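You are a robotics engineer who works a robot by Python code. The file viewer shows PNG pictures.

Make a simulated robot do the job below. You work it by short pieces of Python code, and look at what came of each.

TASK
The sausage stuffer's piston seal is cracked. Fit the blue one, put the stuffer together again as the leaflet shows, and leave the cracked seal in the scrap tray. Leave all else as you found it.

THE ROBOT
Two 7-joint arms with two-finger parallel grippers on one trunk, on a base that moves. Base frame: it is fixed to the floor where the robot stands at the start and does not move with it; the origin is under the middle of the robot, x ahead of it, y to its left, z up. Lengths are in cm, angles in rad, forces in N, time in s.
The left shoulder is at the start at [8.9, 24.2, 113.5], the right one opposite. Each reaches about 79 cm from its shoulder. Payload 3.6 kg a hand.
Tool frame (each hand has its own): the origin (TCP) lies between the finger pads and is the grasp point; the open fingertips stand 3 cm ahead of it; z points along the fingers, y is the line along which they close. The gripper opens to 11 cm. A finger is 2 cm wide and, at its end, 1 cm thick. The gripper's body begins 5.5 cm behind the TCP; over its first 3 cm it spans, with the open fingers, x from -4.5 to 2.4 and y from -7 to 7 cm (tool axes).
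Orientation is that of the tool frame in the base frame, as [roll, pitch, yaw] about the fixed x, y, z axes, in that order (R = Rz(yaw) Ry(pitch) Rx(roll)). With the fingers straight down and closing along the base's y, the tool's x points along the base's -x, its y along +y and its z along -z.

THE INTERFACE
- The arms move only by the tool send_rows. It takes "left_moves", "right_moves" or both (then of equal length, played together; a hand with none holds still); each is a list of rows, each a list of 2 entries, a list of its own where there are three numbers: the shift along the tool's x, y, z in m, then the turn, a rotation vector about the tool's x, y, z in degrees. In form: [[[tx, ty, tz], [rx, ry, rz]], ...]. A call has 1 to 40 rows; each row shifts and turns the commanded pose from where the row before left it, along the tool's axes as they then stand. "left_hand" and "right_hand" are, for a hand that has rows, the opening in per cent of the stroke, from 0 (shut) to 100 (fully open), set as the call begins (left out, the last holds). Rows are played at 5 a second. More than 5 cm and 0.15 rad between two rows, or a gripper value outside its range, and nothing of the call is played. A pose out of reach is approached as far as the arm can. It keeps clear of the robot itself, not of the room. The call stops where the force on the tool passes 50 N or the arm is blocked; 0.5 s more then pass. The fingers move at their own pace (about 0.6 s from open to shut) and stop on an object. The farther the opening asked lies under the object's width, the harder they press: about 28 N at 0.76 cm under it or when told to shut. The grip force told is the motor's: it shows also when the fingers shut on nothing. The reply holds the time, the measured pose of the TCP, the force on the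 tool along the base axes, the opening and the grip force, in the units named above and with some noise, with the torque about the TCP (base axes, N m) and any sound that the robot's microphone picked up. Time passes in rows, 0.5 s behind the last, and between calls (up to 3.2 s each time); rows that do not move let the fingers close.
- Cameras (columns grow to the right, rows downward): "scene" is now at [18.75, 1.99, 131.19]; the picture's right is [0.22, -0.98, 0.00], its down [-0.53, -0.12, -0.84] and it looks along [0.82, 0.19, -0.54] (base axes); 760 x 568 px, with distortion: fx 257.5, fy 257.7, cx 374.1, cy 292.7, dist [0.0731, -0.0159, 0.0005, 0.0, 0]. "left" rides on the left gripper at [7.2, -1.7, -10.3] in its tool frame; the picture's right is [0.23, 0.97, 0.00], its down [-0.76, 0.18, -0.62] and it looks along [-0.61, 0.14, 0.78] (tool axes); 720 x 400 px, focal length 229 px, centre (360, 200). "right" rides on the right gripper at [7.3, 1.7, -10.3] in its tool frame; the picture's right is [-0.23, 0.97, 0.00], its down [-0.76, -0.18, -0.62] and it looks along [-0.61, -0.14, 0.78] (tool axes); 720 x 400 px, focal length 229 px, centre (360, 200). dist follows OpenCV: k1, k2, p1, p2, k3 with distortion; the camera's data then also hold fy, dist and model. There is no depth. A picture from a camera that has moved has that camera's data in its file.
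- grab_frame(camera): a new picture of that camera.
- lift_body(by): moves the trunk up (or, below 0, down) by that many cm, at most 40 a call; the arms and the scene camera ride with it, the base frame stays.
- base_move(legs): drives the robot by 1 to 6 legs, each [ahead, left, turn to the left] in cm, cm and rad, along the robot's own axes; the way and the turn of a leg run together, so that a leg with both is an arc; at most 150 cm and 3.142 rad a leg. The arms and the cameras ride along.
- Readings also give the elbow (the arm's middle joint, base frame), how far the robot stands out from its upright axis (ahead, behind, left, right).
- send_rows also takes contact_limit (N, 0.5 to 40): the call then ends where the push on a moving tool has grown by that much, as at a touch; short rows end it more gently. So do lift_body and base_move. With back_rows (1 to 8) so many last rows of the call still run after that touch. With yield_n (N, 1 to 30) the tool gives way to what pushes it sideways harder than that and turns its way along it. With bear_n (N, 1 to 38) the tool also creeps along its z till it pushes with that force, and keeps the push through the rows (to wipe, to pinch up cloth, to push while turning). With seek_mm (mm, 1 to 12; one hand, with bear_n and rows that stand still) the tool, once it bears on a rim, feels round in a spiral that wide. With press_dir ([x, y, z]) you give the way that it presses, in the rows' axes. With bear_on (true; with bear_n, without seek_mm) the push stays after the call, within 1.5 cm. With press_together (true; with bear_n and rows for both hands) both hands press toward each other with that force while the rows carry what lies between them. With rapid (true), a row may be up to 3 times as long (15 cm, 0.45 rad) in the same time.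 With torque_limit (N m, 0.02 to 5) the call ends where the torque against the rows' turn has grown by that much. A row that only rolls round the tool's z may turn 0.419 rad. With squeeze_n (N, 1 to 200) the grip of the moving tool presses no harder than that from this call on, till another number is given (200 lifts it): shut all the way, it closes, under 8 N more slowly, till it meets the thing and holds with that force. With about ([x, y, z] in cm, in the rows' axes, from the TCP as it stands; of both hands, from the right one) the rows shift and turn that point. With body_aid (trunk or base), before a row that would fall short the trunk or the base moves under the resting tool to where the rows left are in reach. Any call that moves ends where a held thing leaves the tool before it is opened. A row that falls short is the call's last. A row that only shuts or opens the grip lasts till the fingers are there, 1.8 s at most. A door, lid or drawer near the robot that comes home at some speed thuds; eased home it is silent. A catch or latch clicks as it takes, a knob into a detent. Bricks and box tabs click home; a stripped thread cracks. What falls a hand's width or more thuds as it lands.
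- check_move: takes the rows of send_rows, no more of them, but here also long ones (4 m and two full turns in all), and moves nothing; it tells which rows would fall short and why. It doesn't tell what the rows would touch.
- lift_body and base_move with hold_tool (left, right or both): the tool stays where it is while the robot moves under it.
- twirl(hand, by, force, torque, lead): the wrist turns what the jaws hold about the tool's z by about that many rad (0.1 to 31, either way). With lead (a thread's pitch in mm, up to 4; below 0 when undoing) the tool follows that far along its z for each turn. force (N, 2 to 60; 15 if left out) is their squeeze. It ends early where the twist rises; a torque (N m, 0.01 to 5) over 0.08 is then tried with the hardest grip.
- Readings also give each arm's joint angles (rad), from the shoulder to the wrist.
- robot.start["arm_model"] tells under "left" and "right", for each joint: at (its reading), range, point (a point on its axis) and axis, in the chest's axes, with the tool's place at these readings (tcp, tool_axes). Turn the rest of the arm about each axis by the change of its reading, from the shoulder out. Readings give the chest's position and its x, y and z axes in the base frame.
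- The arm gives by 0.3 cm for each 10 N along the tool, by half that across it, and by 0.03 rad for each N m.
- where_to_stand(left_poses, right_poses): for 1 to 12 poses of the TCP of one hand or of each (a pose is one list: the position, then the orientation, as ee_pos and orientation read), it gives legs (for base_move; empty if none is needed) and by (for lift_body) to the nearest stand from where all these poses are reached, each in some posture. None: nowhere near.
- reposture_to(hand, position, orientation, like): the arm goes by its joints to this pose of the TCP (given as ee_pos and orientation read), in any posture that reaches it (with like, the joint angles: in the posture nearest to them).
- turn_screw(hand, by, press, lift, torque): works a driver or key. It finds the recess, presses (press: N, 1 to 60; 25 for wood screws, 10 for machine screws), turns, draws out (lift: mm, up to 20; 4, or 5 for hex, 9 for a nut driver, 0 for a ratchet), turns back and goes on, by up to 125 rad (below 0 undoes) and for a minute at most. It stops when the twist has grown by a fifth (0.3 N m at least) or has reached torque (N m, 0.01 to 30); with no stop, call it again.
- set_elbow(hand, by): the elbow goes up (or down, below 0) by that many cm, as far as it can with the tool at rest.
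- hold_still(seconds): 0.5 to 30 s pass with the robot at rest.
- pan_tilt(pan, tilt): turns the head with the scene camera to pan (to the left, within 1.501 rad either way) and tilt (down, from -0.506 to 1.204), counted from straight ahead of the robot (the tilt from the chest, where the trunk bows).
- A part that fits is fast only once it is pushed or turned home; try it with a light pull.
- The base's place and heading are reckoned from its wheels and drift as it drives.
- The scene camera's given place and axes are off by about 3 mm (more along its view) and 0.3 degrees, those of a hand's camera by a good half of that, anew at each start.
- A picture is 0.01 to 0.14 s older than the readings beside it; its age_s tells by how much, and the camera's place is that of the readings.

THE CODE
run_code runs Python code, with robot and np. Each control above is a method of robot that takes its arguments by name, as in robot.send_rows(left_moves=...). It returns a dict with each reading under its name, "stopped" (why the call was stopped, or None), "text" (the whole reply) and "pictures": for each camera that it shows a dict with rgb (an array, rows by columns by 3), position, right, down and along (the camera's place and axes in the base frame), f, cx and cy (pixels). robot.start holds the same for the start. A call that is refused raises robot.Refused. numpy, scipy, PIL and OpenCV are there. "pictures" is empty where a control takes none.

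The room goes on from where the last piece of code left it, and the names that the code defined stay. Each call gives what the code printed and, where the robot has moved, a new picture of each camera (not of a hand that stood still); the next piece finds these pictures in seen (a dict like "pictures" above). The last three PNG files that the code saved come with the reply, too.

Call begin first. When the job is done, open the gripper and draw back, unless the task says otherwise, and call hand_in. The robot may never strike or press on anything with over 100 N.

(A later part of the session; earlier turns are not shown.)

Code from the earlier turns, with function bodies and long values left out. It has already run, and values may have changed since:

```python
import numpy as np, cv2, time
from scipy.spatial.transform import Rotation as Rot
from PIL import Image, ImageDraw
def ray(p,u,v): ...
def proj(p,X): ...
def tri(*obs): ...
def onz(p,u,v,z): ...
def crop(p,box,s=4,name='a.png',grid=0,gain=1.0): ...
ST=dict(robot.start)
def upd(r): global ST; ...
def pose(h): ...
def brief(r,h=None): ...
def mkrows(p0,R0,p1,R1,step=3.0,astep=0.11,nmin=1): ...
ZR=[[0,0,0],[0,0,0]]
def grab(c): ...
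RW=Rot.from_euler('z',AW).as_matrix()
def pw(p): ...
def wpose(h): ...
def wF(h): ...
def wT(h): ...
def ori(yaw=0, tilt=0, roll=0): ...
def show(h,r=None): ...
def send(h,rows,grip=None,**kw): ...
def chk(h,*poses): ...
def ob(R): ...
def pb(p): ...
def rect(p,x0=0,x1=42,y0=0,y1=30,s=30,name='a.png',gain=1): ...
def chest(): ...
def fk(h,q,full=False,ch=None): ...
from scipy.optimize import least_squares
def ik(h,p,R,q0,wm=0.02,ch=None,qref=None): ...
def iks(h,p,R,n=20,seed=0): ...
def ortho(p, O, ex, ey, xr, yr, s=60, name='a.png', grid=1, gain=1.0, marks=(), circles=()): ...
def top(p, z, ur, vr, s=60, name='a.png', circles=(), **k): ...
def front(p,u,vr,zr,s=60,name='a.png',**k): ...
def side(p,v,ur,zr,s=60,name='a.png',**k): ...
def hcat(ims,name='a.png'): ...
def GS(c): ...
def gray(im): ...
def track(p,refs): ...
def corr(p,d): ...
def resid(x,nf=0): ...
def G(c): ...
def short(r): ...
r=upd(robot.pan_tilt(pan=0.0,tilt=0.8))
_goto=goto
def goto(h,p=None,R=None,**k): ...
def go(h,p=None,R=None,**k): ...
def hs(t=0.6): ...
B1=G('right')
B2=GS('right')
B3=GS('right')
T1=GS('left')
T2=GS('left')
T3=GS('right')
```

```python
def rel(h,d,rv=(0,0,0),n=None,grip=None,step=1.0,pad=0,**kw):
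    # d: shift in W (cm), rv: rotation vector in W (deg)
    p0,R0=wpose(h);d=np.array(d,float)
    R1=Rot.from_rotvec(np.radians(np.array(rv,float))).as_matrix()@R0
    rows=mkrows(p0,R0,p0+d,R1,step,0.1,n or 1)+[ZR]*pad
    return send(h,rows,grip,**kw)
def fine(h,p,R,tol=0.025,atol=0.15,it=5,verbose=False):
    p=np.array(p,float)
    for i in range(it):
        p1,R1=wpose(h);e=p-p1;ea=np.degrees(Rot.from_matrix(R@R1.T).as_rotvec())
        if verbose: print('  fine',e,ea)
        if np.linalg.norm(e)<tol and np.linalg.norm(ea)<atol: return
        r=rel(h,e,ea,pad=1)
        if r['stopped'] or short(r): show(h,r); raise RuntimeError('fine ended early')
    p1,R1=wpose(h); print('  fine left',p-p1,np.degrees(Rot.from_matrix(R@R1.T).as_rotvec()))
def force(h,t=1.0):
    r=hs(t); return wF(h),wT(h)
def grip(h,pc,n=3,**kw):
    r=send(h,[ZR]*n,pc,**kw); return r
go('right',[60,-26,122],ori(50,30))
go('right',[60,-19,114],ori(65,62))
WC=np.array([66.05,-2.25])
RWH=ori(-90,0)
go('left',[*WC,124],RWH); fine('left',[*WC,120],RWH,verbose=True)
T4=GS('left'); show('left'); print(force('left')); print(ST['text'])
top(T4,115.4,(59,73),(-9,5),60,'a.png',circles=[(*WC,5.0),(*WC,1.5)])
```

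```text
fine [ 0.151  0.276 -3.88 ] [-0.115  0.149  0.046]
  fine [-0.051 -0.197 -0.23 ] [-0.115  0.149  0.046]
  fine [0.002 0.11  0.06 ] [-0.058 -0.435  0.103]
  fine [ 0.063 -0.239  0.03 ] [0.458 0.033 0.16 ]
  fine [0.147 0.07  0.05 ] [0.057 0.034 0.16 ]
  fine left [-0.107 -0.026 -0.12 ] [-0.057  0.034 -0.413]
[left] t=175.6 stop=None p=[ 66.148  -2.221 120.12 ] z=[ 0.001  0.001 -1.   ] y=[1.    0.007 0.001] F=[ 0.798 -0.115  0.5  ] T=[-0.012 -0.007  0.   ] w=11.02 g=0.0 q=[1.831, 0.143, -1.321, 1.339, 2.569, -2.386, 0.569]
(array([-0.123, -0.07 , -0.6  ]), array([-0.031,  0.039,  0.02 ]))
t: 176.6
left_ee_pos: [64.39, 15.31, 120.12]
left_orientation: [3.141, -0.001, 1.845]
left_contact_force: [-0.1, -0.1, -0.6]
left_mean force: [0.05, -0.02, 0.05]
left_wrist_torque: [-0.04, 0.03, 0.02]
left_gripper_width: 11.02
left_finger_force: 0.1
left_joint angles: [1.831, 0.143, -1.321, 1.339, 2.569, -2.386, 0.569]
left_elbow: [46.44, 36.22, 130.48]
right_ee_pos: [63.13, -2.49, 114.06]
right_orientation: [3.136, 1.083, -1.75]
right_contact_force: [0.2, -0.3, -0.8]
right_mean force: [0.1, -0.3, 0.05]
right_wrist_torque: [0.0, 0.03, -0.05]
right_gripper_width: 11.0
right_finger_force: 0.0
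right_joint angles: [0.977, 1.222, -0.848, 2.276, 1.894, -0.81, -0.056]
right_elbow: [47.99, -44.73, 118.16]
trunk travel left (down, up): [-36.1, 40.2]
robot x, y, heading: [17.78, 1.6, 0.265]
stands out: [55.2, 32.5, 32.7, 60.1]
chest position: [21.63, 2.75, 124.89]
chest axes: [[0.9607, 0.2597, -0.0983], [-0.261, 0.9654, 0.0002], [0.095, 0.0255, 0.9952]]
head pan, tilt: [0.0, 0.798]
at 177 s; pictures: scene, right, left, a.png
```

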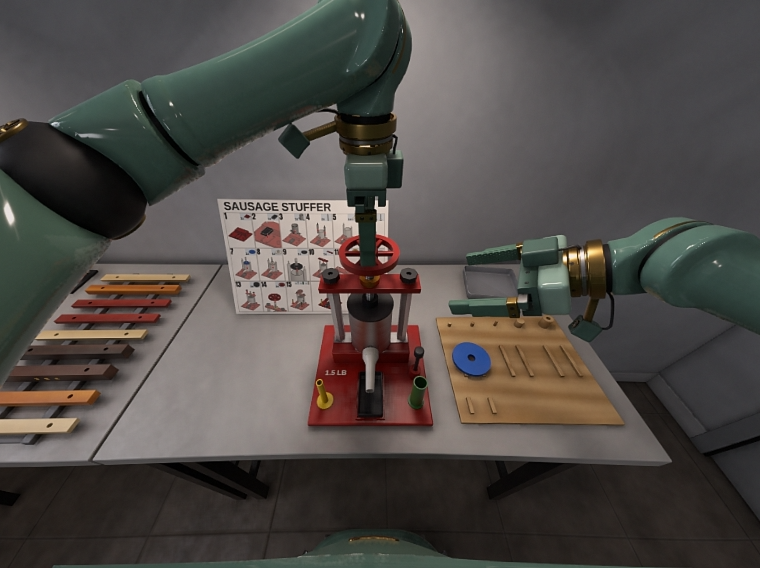

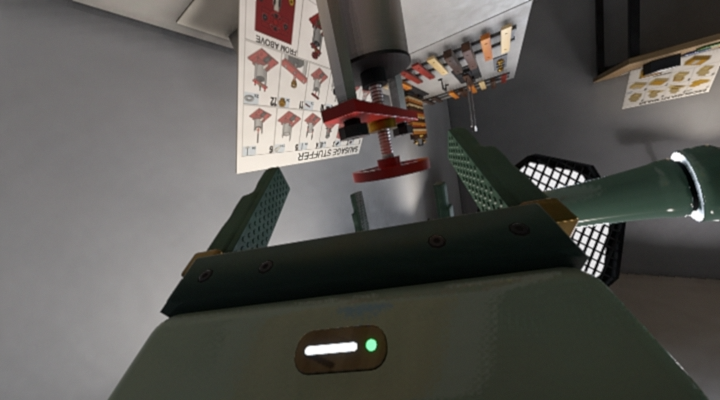

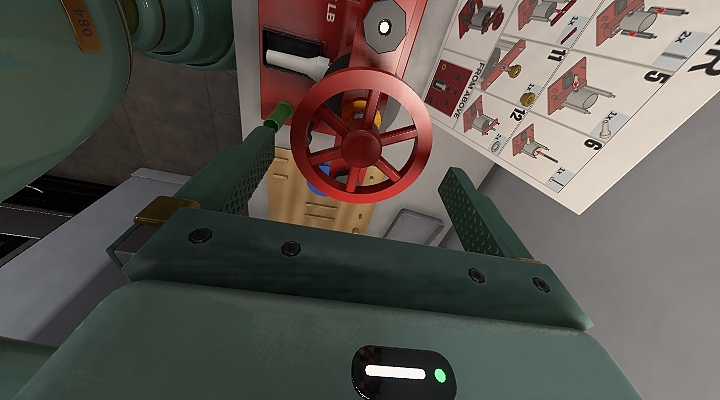

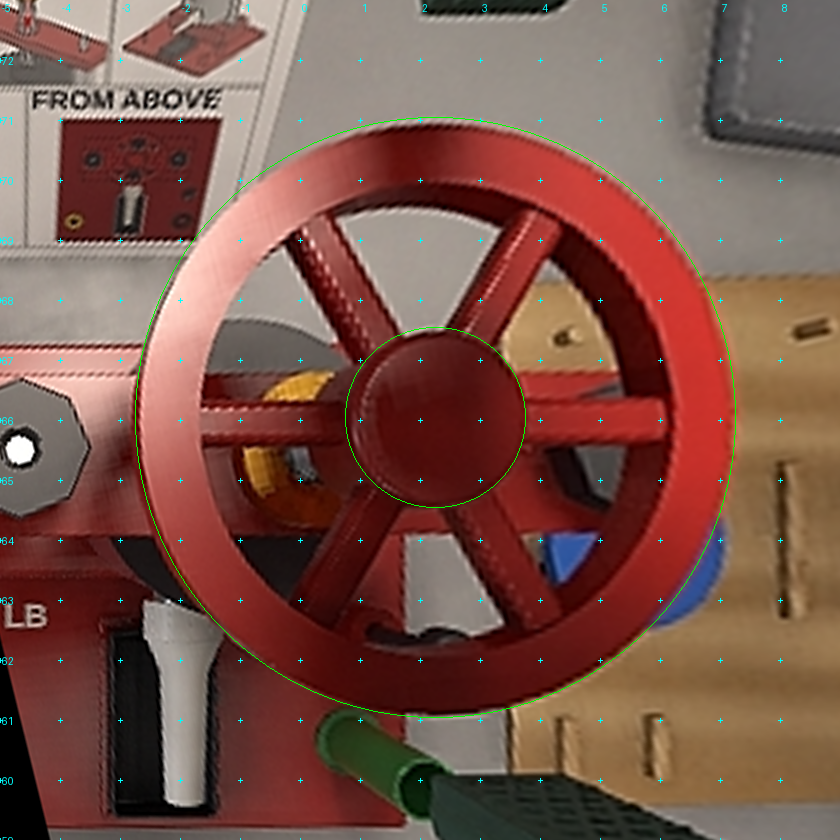

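```python
def force(h,t=1.0):
    r=hs(t); return RW.T@np.array(r[h+'_mean force'])
p0,R0=wpose('left');cum=np.zeros(3)
def trial(d):
    global cum
    rel('left',d);cum=cum+np.array(d);p,R=wpose('left')
    print(cum,'->',p-p0,'err',p-p0-cum,np.degrees(Rot.from_matrix(R@R0.T).as_rotvec()),ST['left_joint angles'],ST['chest position'])
for d in [[0,0,0]]*2+[[.05,0,0]]*5+[[-.05,0,0]]*5+[[0,.05,0]]*5+[[0,-.05,0]]*5+[[0,0,.05]]*5+[[0,0,-.05]]*5: trial(d)
```

```text
[0. 0. 0.] -> [ 0.    0.   -0.01] err [ 0.    0.   -0.01] [0. 0. 0.] [1.831, 0.143, -1.321, 1.339, 2.569, -2.386, 0.569] [21.63, 2.75, 124.89]
[0. 0. 0.] -> [0. 0. 0.] err [0. 0. 0.] [0. 0. 0.] [1.831, 0.143, -1.321, 1.339, 2.569, -2.386, 0.569] [21.63, 2.75, 124.89]
[0.05 0.   0.  ] -> [ 0.017 -0.015  0.06 ] err [-0.033 -0.015  0.06 ] [0. 0. 0.] [1.829, 0.141, -1.321, 1.335, 2.567, -2.386, 0.567] [21.63, 2.75, 124.89]
[0.1 0.  0. ] -> [ 0.068  0.023 -0.02 ] err [-0.032  0.023 -0.02 ] [0. 0. 0.] [1.831, 0.14, -1.321, 1.332, 2.567, -2.386, 0.565] [21.64, 2.75, 124.89]
[0.15 0.   0.  ] -> [ 0.117  0.01  -0.06 ] err [-0.033  0.01  -0.06 ] [0. 0. 0.] [1.829, 0.138, -1.321, 1.328, 2.566, -2.386, 0.564] [21.64, 2.75, 124.89]
[0.2 0.  0. ] -> [ 0.204 -0.087 -0.06 ] err [ 0.004 -0.087 -0.06 ] [0. 0. 0.] [1.827, 0.138, -1.319, 1.326, 2.562, -2.386, 0.56] [21.64, 2.76, 124.89]
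[0.25 0.   0.  ] -> [ 0.204 -0.087 -0.06 ] err [-0.046 -0.087 -0.06 ] [0. 0. 0.] [1.827, 0.138, -1.319, 1.326, 2.562, -2.386, 0.56] [21.63, 2.76, 124.89]
[0.2 0.  0. ] -> [ 0.202 -0.097 -0.06 ] err [ 0.002 -0.097 -0.06 ] [0. 0. 0.] [1.827, 0.138, -1.319, 1.326, 2.562, -2.386, 0.56] [21.63, 2.75, 124.89]
[0.15 0.   0.  ] -> [ 0.153 -0.125 -0.1  ] err [ 0.003 -0.125 -0.1  ] [0. 0. 0.] [1.826, 0.138, -1.319, 1.328, 2.56, -2.384, 0.562] [21.63, 2.75, 124.89]
[0.1 0.  0. ] -> [ 0.155 -0.115 -0.11 ] err [ 0.055 -0.115 -0.11 ] [0. 0. 0.] [1.826, 0.138, -1.321, 1.328, 2.56, -2.384, 0.562] [21.63, 2.75, 124.89]
[0.05 0.   0.  ] -> [ 0.155 -0.115 -0.11 ] err [ 0.105 -0.115 -0.11 ] [0. 0. 0.] [1.826, 0.138, -1.321, 1.328, 2.56, -2.384, 0.562] [21.63, 2.75, 124.89]
[0. 0. 0.] -> [ 0.07  -0.123  0.   ] err [ 0.07  -0.123  0.   ] [0. 0. 0.] [1.829, 0.14, -1.321, 1.335, 2.564, -2.382, 0.565] [21.63, 2.75, 124.89]
[0.   0.05 0.  ] -> [ 0.092 -0.118 -0.01 ] err [ 0.092 -0.168 -0.01 ] [0. 0. 0.] [1.829, 0.14, -1.321, 1.335, 2.564, -2.382, 0.565] [21.64, 2.76, 124.89]
[0.  0.1 0. ] -> [ 0.168  0.047 -0.22 ] err [ 0.168 -0.053 -0.22 ] [0. 0. 0.] [1.827, 0.141, -1.321, 1.335, 2.562, -2.384, 0.564] [21.63, 2.76, 124.89]
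[0.   0.15 0.  ] -> [ 0.176  0.076 -0.28 ] err [ 0.176 -0.074 -0.28 ] [0. 0. 0.] [1.826, 0.147, -1.321, 1.34, 2.562, -2.382, 0.565] [21.63, 2.76, 124.89]
[0.  0.2 0. ] -> [ 0.067  0.168 -0.14 ] err [ 0.067 -0.032 -0.14 ] [0. 0. 0.] [1.827, 0.147, -1.321, 1.339, 2.564, -2.384, 0.564] [21.63, 2.76, 124.89]
[0.   0.25 0.  ] -> [ 0.023  0.16  -0.09 ] err [ 0.023 -0.09  -0.09 ] [0. 0. 0.] [1.829, 0.147, -1.323, 1.34, 2.566, -2.382, 0.564] [21.63, 2.76, 124.89]
[0.  0.2 0. ] -> [ 0.03   0.147 -0.09 ] err [ 0.03  -0.053 -0.09 ] [0. 0. 0.] [1.829, 0.147, -1.323, 1.34, 2.566, -2.382, 0.564] [21.63, 2.75, 124.89]
[0.   0.15 0.  ] -> [ 0.109  0.095 -0.19 ] err [ 0.109 -0.055 -0.19 ] [0. 0. 0.] [1.827, 0.147, -1.323, 1.342, 2.564, -2.382, 0.565] [21.63, 2.75, 124.89]
[0.  0.1 0. ] -> [ 0.021 -0.037 -0.15 ] err [ 0.021 -0.137 -0.15 ] [0. 0. 0.] [1.829, 0.145, -1.323, 1.34, 2.566, -2.381, 0.567] [21.63, 2.75, 124.89]
[0.   0.05 0.  ] -> [ 0.113 -0.041 -0.18 ] err [ 0.113 -0.091 -0.18 ] [0. 0. 0.] [1.827, 0.143, -1.323, 1.337, 2.564, -2.381, 0.564] [21.63, 2.75, 124.89]
[0. 0. 0.] -> [ 0.103 -0.039 -0.18 ] err [ 0.103 -0.039 -0.18 ] [0. 0. 0.] [1.827, 0.143, -1.323, 1.339, 2.564, -2.381, 0.564] [21.63, 2.76, 124.89]
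[0.   0.   0.05] -> [ 0.054 -0.067 -0.13 ] err [ 0.054 -0.067 -0.18 ] [0. 0. 0.] [1.829, 0.143, -1.323, 1.339, 2.566, -2.381, 0.565] [21.63, 2.75, 124.89]
[0.  0.  0.1] -> [ 0.052 -0.076 -0.02 ] err [ 0.052 -0.076 -0.12 ] [0. 0. 0.] [1.831, 0.141, -1.323, 1.335, 2.566, -2.382, 0.564] [21.64, 2.75, 124.89]
[0.   0.   0.15] -> [ 0.052 -0.076 -0.02 ] err [ 0.052 -0.076 -0.17 ] [0. 0. 0.] [1.831, 0.141, -1.323, 1.335, 2.566, -2.382, 0.564] [21.63, 2.76, 124.89]
[0.  0.  0.2] -> [0.046 0.018 0.03 ] err [ 0.046  0.018 -0.17 ] [0. 0. 0.] [1.833, 0.145, -1.325, 1.339, 2.569, -2.382, 0.565] [21.63, 2.76, 124.89]
[0.   0.   0.25] -> [ 0.054 -0.067  0.07 ] err [ 0.054 -0.067 -0.18 ] [0. 0. 0.] [1.834, 0.143, -1.325, 1.335, 2.569, -2.382, 0.564] [21.64, 2.75, 124.89]
[0.  0.  0.2] -> [ 0.042 -0.074  0.07 ] err [ 0.042 -0.074 -0.13 ] [0. 0. 0.] [1.834, 0.143, -1.325, 1.335, 2.569, -2.382, 0.564] [21.63, 2.75, 124.89]
[0.   0.   0.15] -> [ 0.252 -0.027  0.   ] err [ 0.252 -0.027 -0.15 ] [0. 0. 0.] [1.833, 0.141, -1.325, 1.335, 2.567, -2.382, 0.564] [21.63, 2.75, 124.89]
[0.  0.  0.1] -> [ 0.252 -0.027 -0.01 ] err [ 0.252 -0.027 -0.11 ] [0. 0. 0.] [1.831, 0.141, -1.325, 1.335, 2.566, -2.381, 0.564] [21.63, 2.75, 124.89]
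[0.   0.   0.05] -> [ 0.205 -0.046 -0.05 ] err [ 0.205 -0.046 -0.1  ] [0. 0. 0.] [1.831, 0.141, -1.325, 1.337, 2.566, -2.381, 0.565] [21.63, 2.75, 124.89]
[0. 0. 0.] -> [ 0.049 -0.2   -0.08 ] err [ 0.049 -0.2   -0.08 ] [0. 0. 0.] [1.831, 0.143, -1.325, 1.337, 2.566, -2.381, 0.565] [21.63, 2.75, 124.89]
at 190 s; pictures: scene
```

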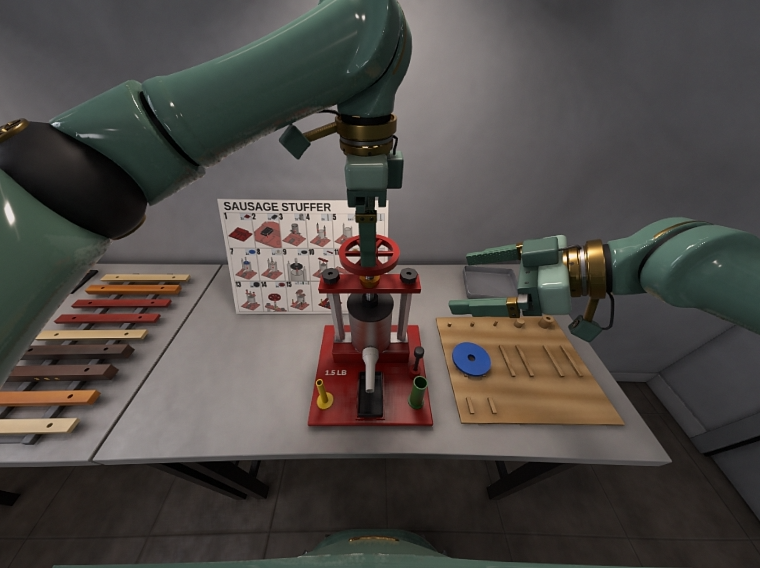

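```python
from scipy.ndimage import map_coordinates, gaussian_filter
def edges(p,c,r,angs,w=0.25,ch=None,sign=0,sig=0.7):
    # find edge pixels of a level circle (centre c, radius r); ch: colour weights
    img=p['rgb'].astype(float)
    chans=[gaussian_filter(img[...,i],sig) for i in range(3)] if ch is None else [gaussian_filter(img@np.array(ch,float),sig)]
    out=[];t=np.linspace(-w,w,41)
    for a in np.radians(angs):
        X=np.array(c,float)+(r+t)[:,None]*np.array([np.cos(a),np.sin(a),0]);uv=proj(p,X)
        if uv[:,0].min()<1 or uv[:,1].min()<1 or uv[:,0].max()>img.shape[1]-2 or uv[:,1].max()>img.shape[0]-2: continue
        g=[np.gradient(map_coordinates(cc,[uv[:,1],uv[:,0]],order=3,prefilter=False)) for cc in chans]
        g=np.sqrt(sum(x*x for x in g)) if sign==0 else sign*g[0]
        i=int(np.argmax(g))
        if i in(0,40): continue
        dx=.5*(g[i-1]-g[i+1])/(g[i-1]-2*g[i]+g[i+1]-1e-12)
        out.append(proj(p,np.array(c,float)+(r+t[i]+dx*(t[1]-t[0]))*np.array([np.cos(a),np.sin(a),0])))
    return np.array(out)
def fitc(vs,c,r,fixz=False,fixr=False,w=0.25,ch=None,sign=0,it=2):
    c=np.array(c,float)
    for k in range(it):
        E=[(p,[ray(p,*e) for e in edges(p,c,r,a,w,ch,sign)]) for p,a in vs]
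        O=np.array([o for p,e in E for o,d in e]);D=np.array([d for p,e in E for o,d in e])
        def f(x):
            z=c[2] if fixz else x[2];rr=r if fixr else x[3]
            X=O+D*((z-O[:,2])/D[:,2])[:,None]
            return np.concatenate([np.hypot(X[:,0]-x[0],X[:,1]-x[1])-rr,1e-4*(x-np.r_[c,r])])
        s=least_squares(f,np.r_[c,r],loss='cauchy',f_scale=0.03)
        c=np.array([s.x[0],s.x[1],c[2] if fixz else s.x[2]]);r=r if fixr else s.x[3]
    return c,round(float(r),3),round(float(np.median(np.abs(s.fun[:-4]))),3),len(O)
p0,R0=wpose('left');cum=np.zeros(3)
for d in [[0,0,0]]+[[.1,0,0]]*3+[[-.1,0,0]]*3+[[0,.1,0]]*3+[[0,-.1,0]]*3:
    rel('left',d);cum=cum+d;T=GS('left');p,R=wpose('left')
    print(cum,'err',p-p0-cum,'cam-tcp',T['position']-p,fitc([(T,np.r_[150:400:6])],[*WC,115.4],4.95,fixz=True,ch=(1,-.5,-.5),sign=-1))
```

```text
[0. 0. 0.] err [0.   0.   0.01] cam-tcp [-2.075  7.259 10.082] (array([ 65.974,  -2.228, 115.4  ]), 4.925, 0.012, 42)
[0.1 0.  0. ] err [ 0.054  0.145 -0.05 ] cam-tcp [-2.039  7.012 10.142] (array([ 66.036,  -2.355, 115.4  ]), 4.909, 0.012, 42)
[0.2 0.  0. ] err [-0.003  0.039 -0.03 ] cam-tcp [-2.052  7.191 10.062] (array([ 66.023,  -2.259, 115.4  ]), 4.918, 0.009, 41)
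[0.3 0.  0. ] err [-0.031  0.227  0.12 ] cam-tcp [-1.897  6.962  9.822] (array([ 66.124,  -2.344, 115.4  ]), 4.889, 0.013, 42)
[0.2 0.  0. ] err [0.023 0.209 0.07 ] cam-tcp [-1.971  7.035  9.813] (array([ 66.009,  -2.24 , 115.4  ]), 4.876, 0.013, 41)
[0.1 0.  0. ] err [-0.031  0.178 -0.1  ] cam-tcp [-2.029  7.05  10.072] (array([ 65.987,  -2.265, 115.4  ]), 4.884, 0.013, 42)
[0. 0. 0.] err [ 0.037  0.135 -0.08 ] cam-tcp [-2.001  6.887  9.962] (array([ 66.017,  -2.354, 115.4  ]), 4.884, 0.012, 42)
[0.  0.1 0. ] err [ 0.062 -0.024 -0.16 ] cam-tcp [-2.08   7.012 10.172] (array([ 66.008,  -2.399, 115.4  ]), 4.931, 0.013, 42)
[0.  0.2 0. ] err [ 0.115  0.069 -0.11 ] cam-tcp [-2.11   6.979 10.023] (array([ 65.964,  -2.281, 115.4  ]), 4.88, 0.011, 41)
[0.  0.3 0. ] err [-0.093  0.119 -0.05 ] cam-tcp [-1.788  6.984 10.133] (array([ 66.128,  -2.391, 115.4  ]), 4.925, 0.013, 40)
[0.  0.2 0. ] err [0.026 0.083 0.05 ] cam-tcp [-2.067  7.061 10.092] (array([ 66.052,  -2.261, 115.4  ]), 4.919, 0.012, 41)
[0.  0.1 0. ] err [ 0.038  0.076 -0.05 ] cam-tcp [-2.068  7.061 10.103] (array([ 65.947,  -2.253, 115.4  ]), 4.905, 0.014, 41)
[0. 0. 0.] err [-0.049  0.086 -0.02 ] cam-tcp [-1.96   6.958 10.082] (array([ 66.051,  -2.372, 115.4  ]), 4.907, 0.011, 42)
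at 204 s; pictures: scene
```

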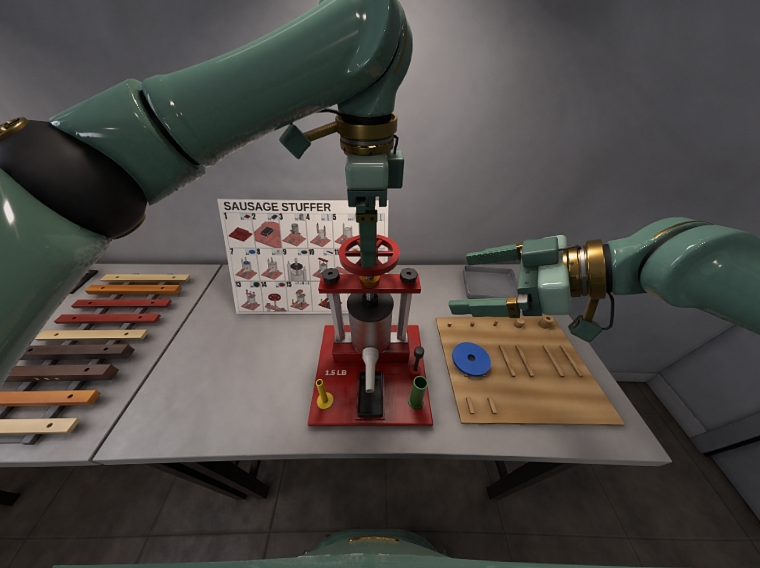

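```python
T0=GS('left');cum=np.zeros(3);p0,R0=wpose('left')
def app(T):
    Q=dict(T0);Q['rgb']=T['rgb']
    c,r,_,_=fitc([(Q,np.r_[150:400:4])],[*WC,115.4],4.91,fixz=True,ch=(1,-.5,-.5),sign=-1,w=0.5,it=3); return c,r
c0,r0=app(T0)
for d in [[0,0,0]]+[[.05,0,0]]*4+[[-.05,0,0]]*4+[[0,.05,0]]*4+[[0,-.05,0]]*4+[[0,0,.1]]*3+[[0,0,-.1]]*3:
    rel('left',d);cum=cum+d;T=GS('left');p,R=wpose('left');c,r=app(T)
    H=T0['position'][2]-115.4;dz=H*(r0/r-1)
    dxy=(c0[:2]-T0['position'][:2])-(c[:2]-T0['position'][:2])*r0/r
    print(cum,'true-cmd',np.r_[dxy,dz]-cum,'read-cmd',p-p0-cum,'camread-cmd',T['position']-T0['position']-cum,np.degrees(np.cross(T0['along'],T['along'])))
```

```text
[0. 0. 0.] true-cmd [ 0.002 -0.001 -0.003] read-cmd [0. 0. 0.] camread-cmd [-0.  0.  0.] [ 0.001  0.004 -0.003]
[0.05 0.   0.  ] true-cmd [-0.004  0.096 -0.03 ] read-cmd [-0.055  0.095  0.16 ] camread-cmd [-0.129  0.167  0.02 ] [ 0.172  0.062 -0.015]
[0.1 0.  0. ] true-cmd [ 0.05   0.054 -0.074] read-cmd [ 0.149 -0.037  0.   ] camread-cmd [0.033 0.109 0.081] [ 0.068  0.129 -0.088]
[0.15 0.   0.  ] true-cmd [-0.002  0.059 -0.069] read-cmd [ 0.099 -0.037  0.   ] camread-cmd [-0.017  0.109  0.091] [ 0.068  0.129 -0.088]
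[0.2 0.  0. ] true-cmd [-0.001  0.044 -0.006] read-cmd [ 0.139 -0.051 -0.04 ] camread-cmd [-0.022  0.159  0.15 ] [ 0.18   0.105 -0.047]
[0.15 0.   0.  ] true-cmd [ 0.049  0.049 -0.003] read-cmd [ 0.191 -0.041 -0.04 ] camread-cmd [0.028 0.159 0.15 ] [ 0.179  0.1   -0.044]
[0.1 0.  0. ] true-cmd [ 0.031  0.107 -0.08 ] read-cmd [ 0.238  0.136 -0.02 ] camread-cmd [ 0.119  0.158 -0.01 ] [ 0.116  0.125 -0.075]
[0.05 0.   0.  ] true-cmd [ 0.041  0.083 -0.033] read-cmd [0.241 0.117 0.03 ] camread-cmd [0.17 0.2  0.04] [ 0.212  0.083 -0.024]
[0. 0. 0.] true-cmd [ 0.041  0.076 -0.066] read-cmd [0.003 0.01  0.1  ] camread-cmd [ 0.173  0.182 -0.01 ] [ 0.212  0.083 -0.024]
[0.   0.05 0.  ] true-cmd [ 0.036  0.037 -0.051] read-cmd [ 0.003 -0.04   0.11 ] camread-cmd [ 0.173  0.132 -0.01 ] [ 0.211  0.079 -0.021]
[0.  0.1 0. ] true-cmd [ 0.041 -0.023 -0.063] read-cmd [ 0.003 -0.09   0.1  ] camread-cmd [ 0.173  0.082 -0.01 ] [ 0.211  0.079 -0.021]
[0.   0.15 0.  ] true-cmd [ 0.045  0.103 -0.042] read-cmd [ 0.122 -0.007  0.03 ] camread-cmd [ 0.056  0.095 -0.06 ] [ 0.192  0.124 -0.059]
[0.  0.2 0. ] true-cmd [ 0.003  0.135 -0.092] read-cmd [ 0.09   0.128 -0.08 ] camread-cmd [ 0.066  0.269 -0.08 ] [ 0.198  0.094 -0.035]
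[0.   0.15 0.  ] true-cmd [ 0.054  0.035 -0.151] read-cmd [-0.063 -0.039 -0.14 ] camread-cmd [ 0.073  0.079 -0.12 ] [ 0.071  0.028 -0.008]
[0.  0.1 0. ] true-cmd [ 0.019  0.071 -0.107] read-cmd [-0.085  0.006 -0.12 ] camread-cmd [ 0.051  0.124 -0.09 ] [0.073 0.018 0.   ]
[0.   0.05 0.  ] true-cmd [ 0.012  0.126 -0.098] read-cmd [-0.085  0.056 -0.12 ] camread-cmd [ 0.051  0.174 -0.09 ] [ 0.074  0.022 -0.003]
[0. 0. 0.] true-cmd [ 0.026  0.03  -0.104] read-cmd [ 0.114 -0.    -0.09 ] camread-cmd [ 0.142 -0.008 -0.2  ] [ 0.077  0.094 -0.059]
[0.  0.  0.1] true-cmd [ 0.032  0.025 -0.213] read-cmd [ 0.114 -0.    -0.18 ] camread-cmd [ 0.145  0.002 -0.3  ] [ 0.076  0.09  -0.056]
[0.  0.  0.2] true-cmd [ 0.066 -0.005 -0.085] read-cmd [ 0.225 -0.01  -0.02 ] camread-cmd [ 0.208  0.006 -0.1  ] [ 0.132  0.104 -0.056]
[0.  0.  0.3] true-cmd [ 0.018  0.084 -0.13 ] read-cmd [ 0.106  0.085 -0.09 ] camread-cmd [ 0.077  0.207 -0.11 ] [ 0.121  0.096 -0.051]
[0.  0.  0.2] true-cmd [ 0.008  0.053 -0.11 ] read-cmd [ 0.13  -0.056  0.02 ] camread-cmd [-0.006  0.21  -0.07 ] [ 0.233  0.124 -0.052]
[0.  0.  0.1] true-cmd [ 0.015  0.131 -0.085] read-cmd [-0.076  0.062  0.02 ] camread-cmd [-0.071  0.123  0.05 ] [ 0.149  0.133 -0.075]
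[0. 0. 0.] true-cmd [ 0.024  0.112 -0.06 ] read-cmd [ 0.047  0.06  -0.07 ] camread-cmd [-0.     0.229 -0.151] [ 0.197  0.055 -0.005]
at 229 s; pictures: scene
```

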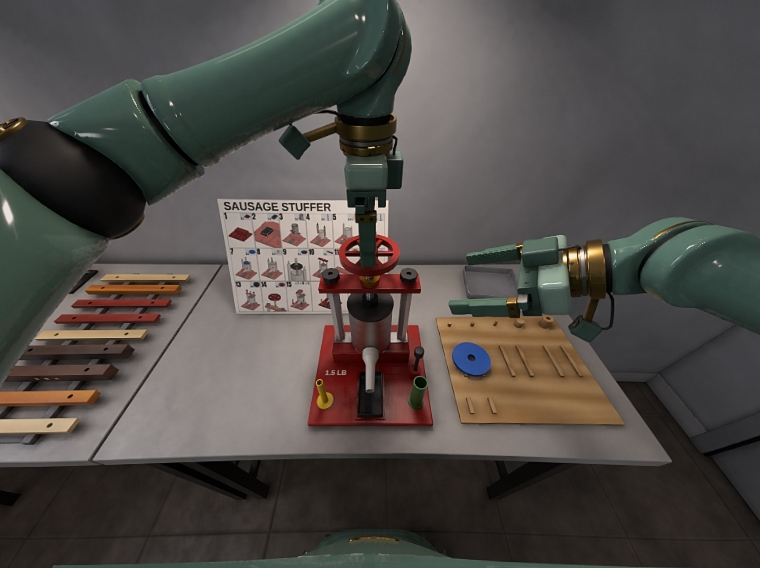

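```python
rel('left',[0,0,4],step=2)
PAIRS={'left':[],'right':[]}
rs=np.random.RandomState(1)
for i in range(24):
    d=rs.uniform(-.006,.006,3);a=rs.uniform(-2.5,2.5,3)
    for sg in(1,-1):
        if sg==1: row=[[list(map(float,d)),list(map(float,a))]]
        else:
            Ra_=Rot.from_rotvec(np.radians(a)).as_matrix(); row=[[list(map(float,-Ra_.T@d)),list(map(float,-a))]]
        r=upd(robot.send_rows(left_moves=row+[ZR],right_moves=row+[ZR]))
        for h in PAIRS:
            pc=pw(r['pictures'][h]);p,R=wpose(h)
            PAIRS[h].append((R.T@(pc['position']-p),R.T@np.stack([pc['right'],pc['down'],pc['along']],1)))
MNT={}
for h in PAIRS:
    t=np.array([a for a,b in PAIRS[h]]);Rs=Rot.from_matrix(np.array([b for a,b in PAIRS[h]]));Rm=Rs.mean()
    MNT[h]=(t.mean(0),Rm.as_matrix());print(h,t.mean(0),t.std(0),np.degrees((Rm.inv()*Rs).as_rotvec()).std(0));print(Rm.as_matrix().T)
```

```text
Traceback (most recent call last):
  File "code27", line 13, in <module>
    pc=pw(r['pictures'][h]);p,R=wpose(h)
          ~~~~~~~~~~~~~^^^
KeyError: 'left'
at 231 s; pictures: scene, right, left
```

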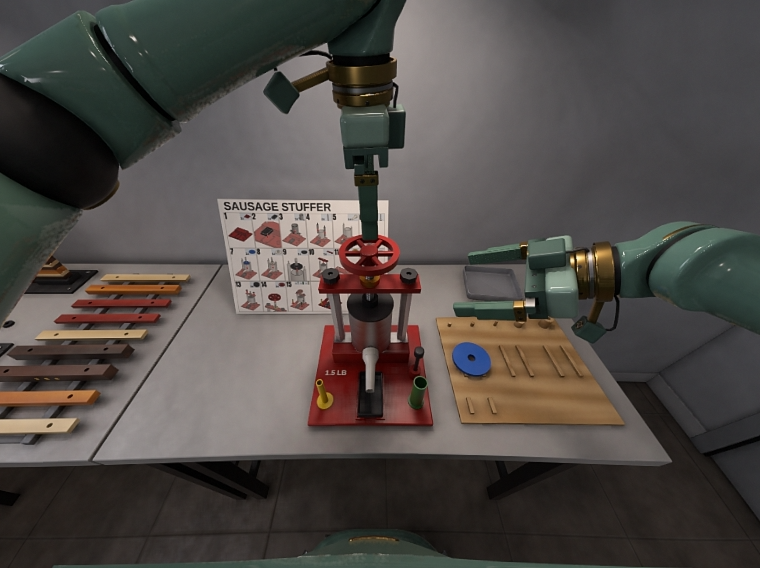

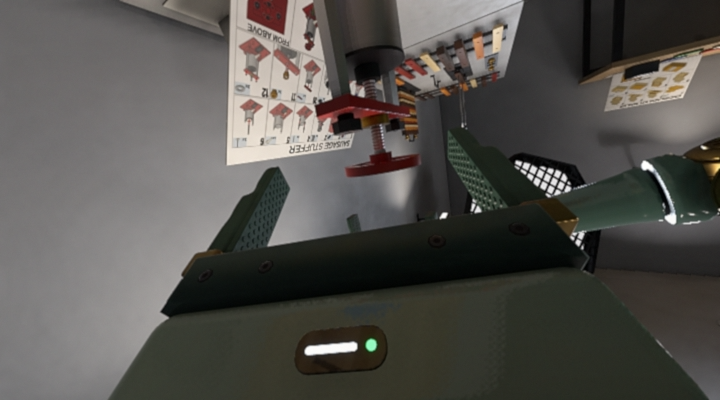

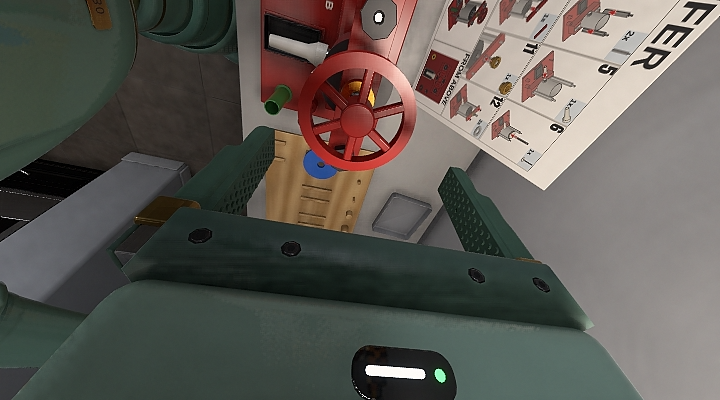

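```python
Ra_=Rot.from_rotvec(np.radians(a)).as_matrix(); row=[[list(map(float,-Ra_.T@d)),list(map(float,-a))]]
upd(robot.send_rows(left_moves=row+[ZR],right_moves=row+[ZR]))
PAIRS={'left':[],'right':[]}
t0=time.time()
for i in range(18):
    d=rs.uniform(-.006,.006,3);a=rs.uniform(-2.5,2.5,3)
    for sg in(1,-1):
        if sg==1: row=[[list(map(float,d)),list(map(float,a))]]
        else:
            Ra_=Rot.from_rotvec(np.radians(a)).as_matrix(); row=[[list(map(float,-Ra_.T@d)),list(map(float,-a))]]
        r=upd(robot.send_rows(left_moves=row+[ZR],right_moves=row+[ZR]))
        for h in PAIRS:
            pc=pw(grab(h));p,R=wpose(h)
            PAIRS[h].append((R.T@(pc['position']-p),R.T@np.stack([pc['right'],pc['down'],pc['along']],1),p,R,pc['position']))
MNT={}
for h in PAIRS:
    t=np.array([x[0] for x in PAIRS[h]]);Rs=Rot.from_matrix(np.array([x[1] for x in PAIRS[h]]));Rm=Rs.mean()
    MNT[h]=(t.mean(0),Rm.as_matrix());print(h,t.mean(0),t.std(0),np.degrees((Rm.inv()*Rs).as_rotvec()).std(0));print(Rm.as_matrix().T)
    print(' home scatter tcp',np.array([x[2] for x in PAIRS[h][1::2]]).std(0),'cam',np.array([x[4] for x in PAIRS[h][1::2]]).std(0))
    Rs=Rot.from_matrix(np.array([x[3] for x in PAIRS[h][1::2]]));print(' ori',np.degrees((Rs.mean().inv()*Rs).as_rotvec()).std(0))
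    Rs=Rot.from_matrix(np.array([x[3]@x[1] for x in PAIRS[h][1::2]]));print(' cam ori',np.degrees((Rs.mean().inv()*Rs).as_rotvec()).std(0))
print(time.time()-t0)
```

```text
left [  7.232  -1.69  -10.279] [0.098 0.082 0.07 ] [0.09  0.072 0.071]
[[ 0.227  0.974 -0.   ]
 [-0.762  0.178 -0.623]
 [-0.607  0.142  0.782]]
 home scatter tcp [0.076 0.08  0.078] cam [0.105 0.093 0.06 ]
 ori [0.148 0.121 0.16 ]
 cam ori [0.131 0.128 0.126]
right [  7.09    1.771 -10.374] [0.103 0.079 0.081] [0.067 0.095 0.068]
[[-0.227  0.974  0.   ]
 [-0.762 -0.178 -0.623]
 [-0.607 -0.142  0.782]]
 home scatter tcp [0.071 0.066 0.096] cam [0.085 0.088 0.082]
 ori [0.2   0.144 0.13 ]
 cam ori [0.132 0.181 0.167]
121.15714716911316
at 260 s; pictures: scene, right, left
```

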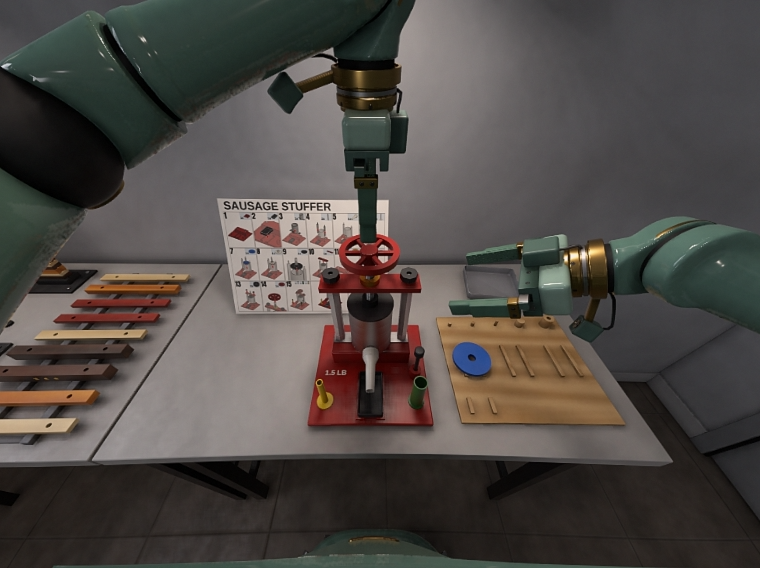

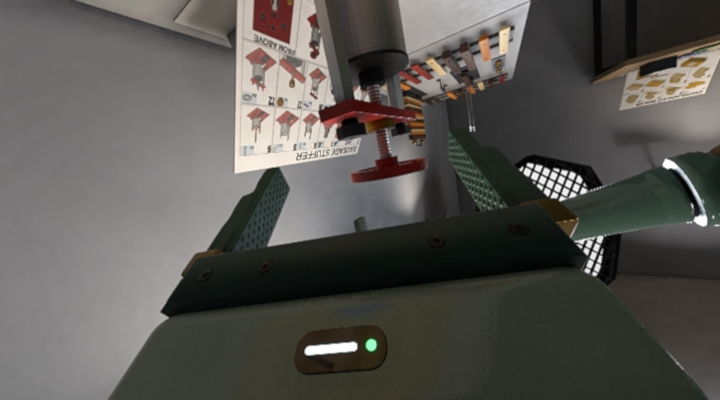

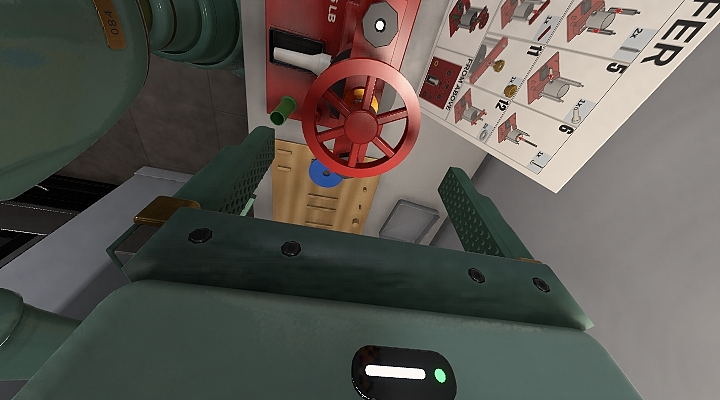

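```python
def skew(v): return np.array([[0,-v[2],v[1]],[v[2],0,-v[0]],[-v[1],v[0],0]])
TR={}
def treset(h,keepR=False):
    p,R=wpose(h);P=np.diag([.09**2]*3+[np.radians(.16)**2]*3)
    if keepR and h in TR and np.degrees(Rot.from_matrix(TR[h]['R'].T@R).magnitude())<0.6: R=TR[h]['R']
    TR[h]=dict(p=p,R=R,P=P,lp=p.copy(),lR=wpose(h)[1])
def tprop(h,rows):
    t=TR[h]
    for d,a in rows:
        dw=t['R']@np.array(d)*100;t['p']=t['p']+dw;t['R']=t['R']@Rot.from_rotvec(np.radians(a)).as_matrix()
        F=np.eye(6);F[:3,3:]=-skew(dw);t['P']=F@t['P']@F.T+np.diag([1e-4*np.linalg.norm(dw)]*3+[1e-8*np.linalg.norm(a)]*3)
def tupd(h):
    t=TR[h];p,R=wpose(h)
    if np.linalg.norm(wF(h))>3.0: return
    newp=np.linalg.norm(p-t['lp'])>0.03;newR=np.degrees(Rot.from_matrix(R@t['lR'].T).magnitude())>0.12
    y=np.r_[p-t['p'],Rot.from_matrix(R@t['R'].T).as_rotvec()]
    if np.linalg.norm(y[:3])>0.5 or np.degrees(np.linalg.norm(y[3:]))>1.0:
        print('  (tracker reset',h,y[:3],np.degrees(y[3:]),')');treset(h);return
    N=np.diag([.09**2 if newp else 1e4]*3+[np.radians(.16)**2 if newR else 1e4]*3)
    K=t['P']@np.linalg.inv(t['P']+N);x=K@y;t['P']=(np.eye(6)-K)@t['P']
    t['p']=t['p']+x[:3];t['R']=Rot.from_rotvec(x[3:]).as_matrix()@t['R'];t['lp']=p;t['lR']=R
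def cp(h): return TR[h]['p'].copy(),TR[h]['R'].copy()
SPECIAL=('yield_n','bear_n','seek_mm','about','body_aid')
def send(h,rows,grip=None,**kw):
    a={h+'_moves':rows}
    if grip is not None: a[h+'_hand']=float(grip)
    r=upd(robot.send_rows(**a,**kw))
    if r['stopped'] or short(r) or any(k in kw for k in SPECIAL): treset(h,True)
    else: tprop(h,rows);tupd(h)
    return r
def extra(r):
    for k in r:
        if k not in robot.start and 'allow a turn' not in k: print('   ',k,':',r[k])
def show(h,r=None):
    p,R=wpose(h);pc,Rc=cp(h)
    print(f"[{h}] t={ST['t']} stop={ST.get('stopped')} cmd={pc} read={p} z={R[:,2]} y={R[:,1]} F={wF(h).round(1)} T={wT(h).round(2)} w={ST[h+'_gripper_width']} g={ST[h+'_finger_force']} q={np.round(ST[h+'_joint angles'],2)}")
    if r is not None: extra(r)
def mv(h,p=None,R=None,grip=None,step=3.0,astep=0.11,pad=0,ok=False,**kw):
    p0,R0=cp(h)
    if p is None:p=p0
    if R is None:R=R0
    rows=mkrows(p0,R0,p,R,step,astep)+[ZR]*pad
    for i in range(0,len(rows),40):
        r=send(h,rows[i:i+40],grip,**kw)
        if r['stopped'] or short(r):
            if ok: break
            show(h,r);raise RuntimeError('move ended early')
    if any('sound' in k or 'hear' in k for k in r): extra(r)
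    return r
go=mv
def rel(h,d,**kw):
    kw.setdefault('step',1.0); return mv(h,cp(h)[0]+np.array(d,float),None,**kw)
def chk(h,*poses):
    p0,R0=cp(h);rows=[]
    for p,R in poses:
        rows+=mkrows(p0,R0,p,R,10,0.4); p0,R0=np.array(p,float),R
    r=robot.check_move(**{h+'_moves':rows}); print(len(rows),r['text'])
for h in('left','right'): treset(h)
mv('left',[58,26,122],ori(-45,0)); mv('left',[56,27,104],ori(-10,-10))
mv('right',[60,-28,116],ori(50,40)); mv('right',[60,-38,104],ori(10,-10))
FG={'left':[],'right':[]}
for pc in(100,55,15):
    for h in FG:
        grip(h,pc,5);FG[h].append((G(h),ST[h+'_gripper_width']))
for h in FG: show(h)
for h,n in(('left','a.png'),('right','b.png')):
    ims=[crop(p,(230,110,490,200),5.5,None,grid=10,gain=1.5) for p,w in FG[h]]
    o=Image.new('RGB',(ims[0].width,ims[0].height*3))
    for i,im in enumerate(ims):o.paste(im,(0,i*im.height))
    o.save(n);print([w for p,w in FG[h]])
```

```text
[left] t=277.5 stop=None cmd=[ 55.943  27.018 103.975] read=[ 56.004  27.021 103.99 ] z=[-0.173  0.036 -0.984] y=[0.173 0.985 0.006] F=[ 0.2 -1.2 -0.8] T=[ 0.02 -0.01 -0.02] w=1.6 g=0.1 q=[ 1.77  1.12 -1.73  2.06  2.34 -1.97  1.42]
[right] t=277.5 stop=None cmd=[ 59.962 -38.028 104.048] read=[ 59.871 -38.055 104.07 ] z=[-0.171 -0.034 -0.985] y=[-0.174  0.985 -0.004] F=[-0.4 -0.5 -0.9] T=[-0.02  0.01  0.02] w=1.71 g=0.0 q=[ 1.46  1.12 -1.34  1.85  2.38 -2.23  1.35]
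[11.02, 6.06, 1.6]
[11.0, 6.06, 1.71]
at 278 s; pictures: scene, right, left, a.png, b.png
```

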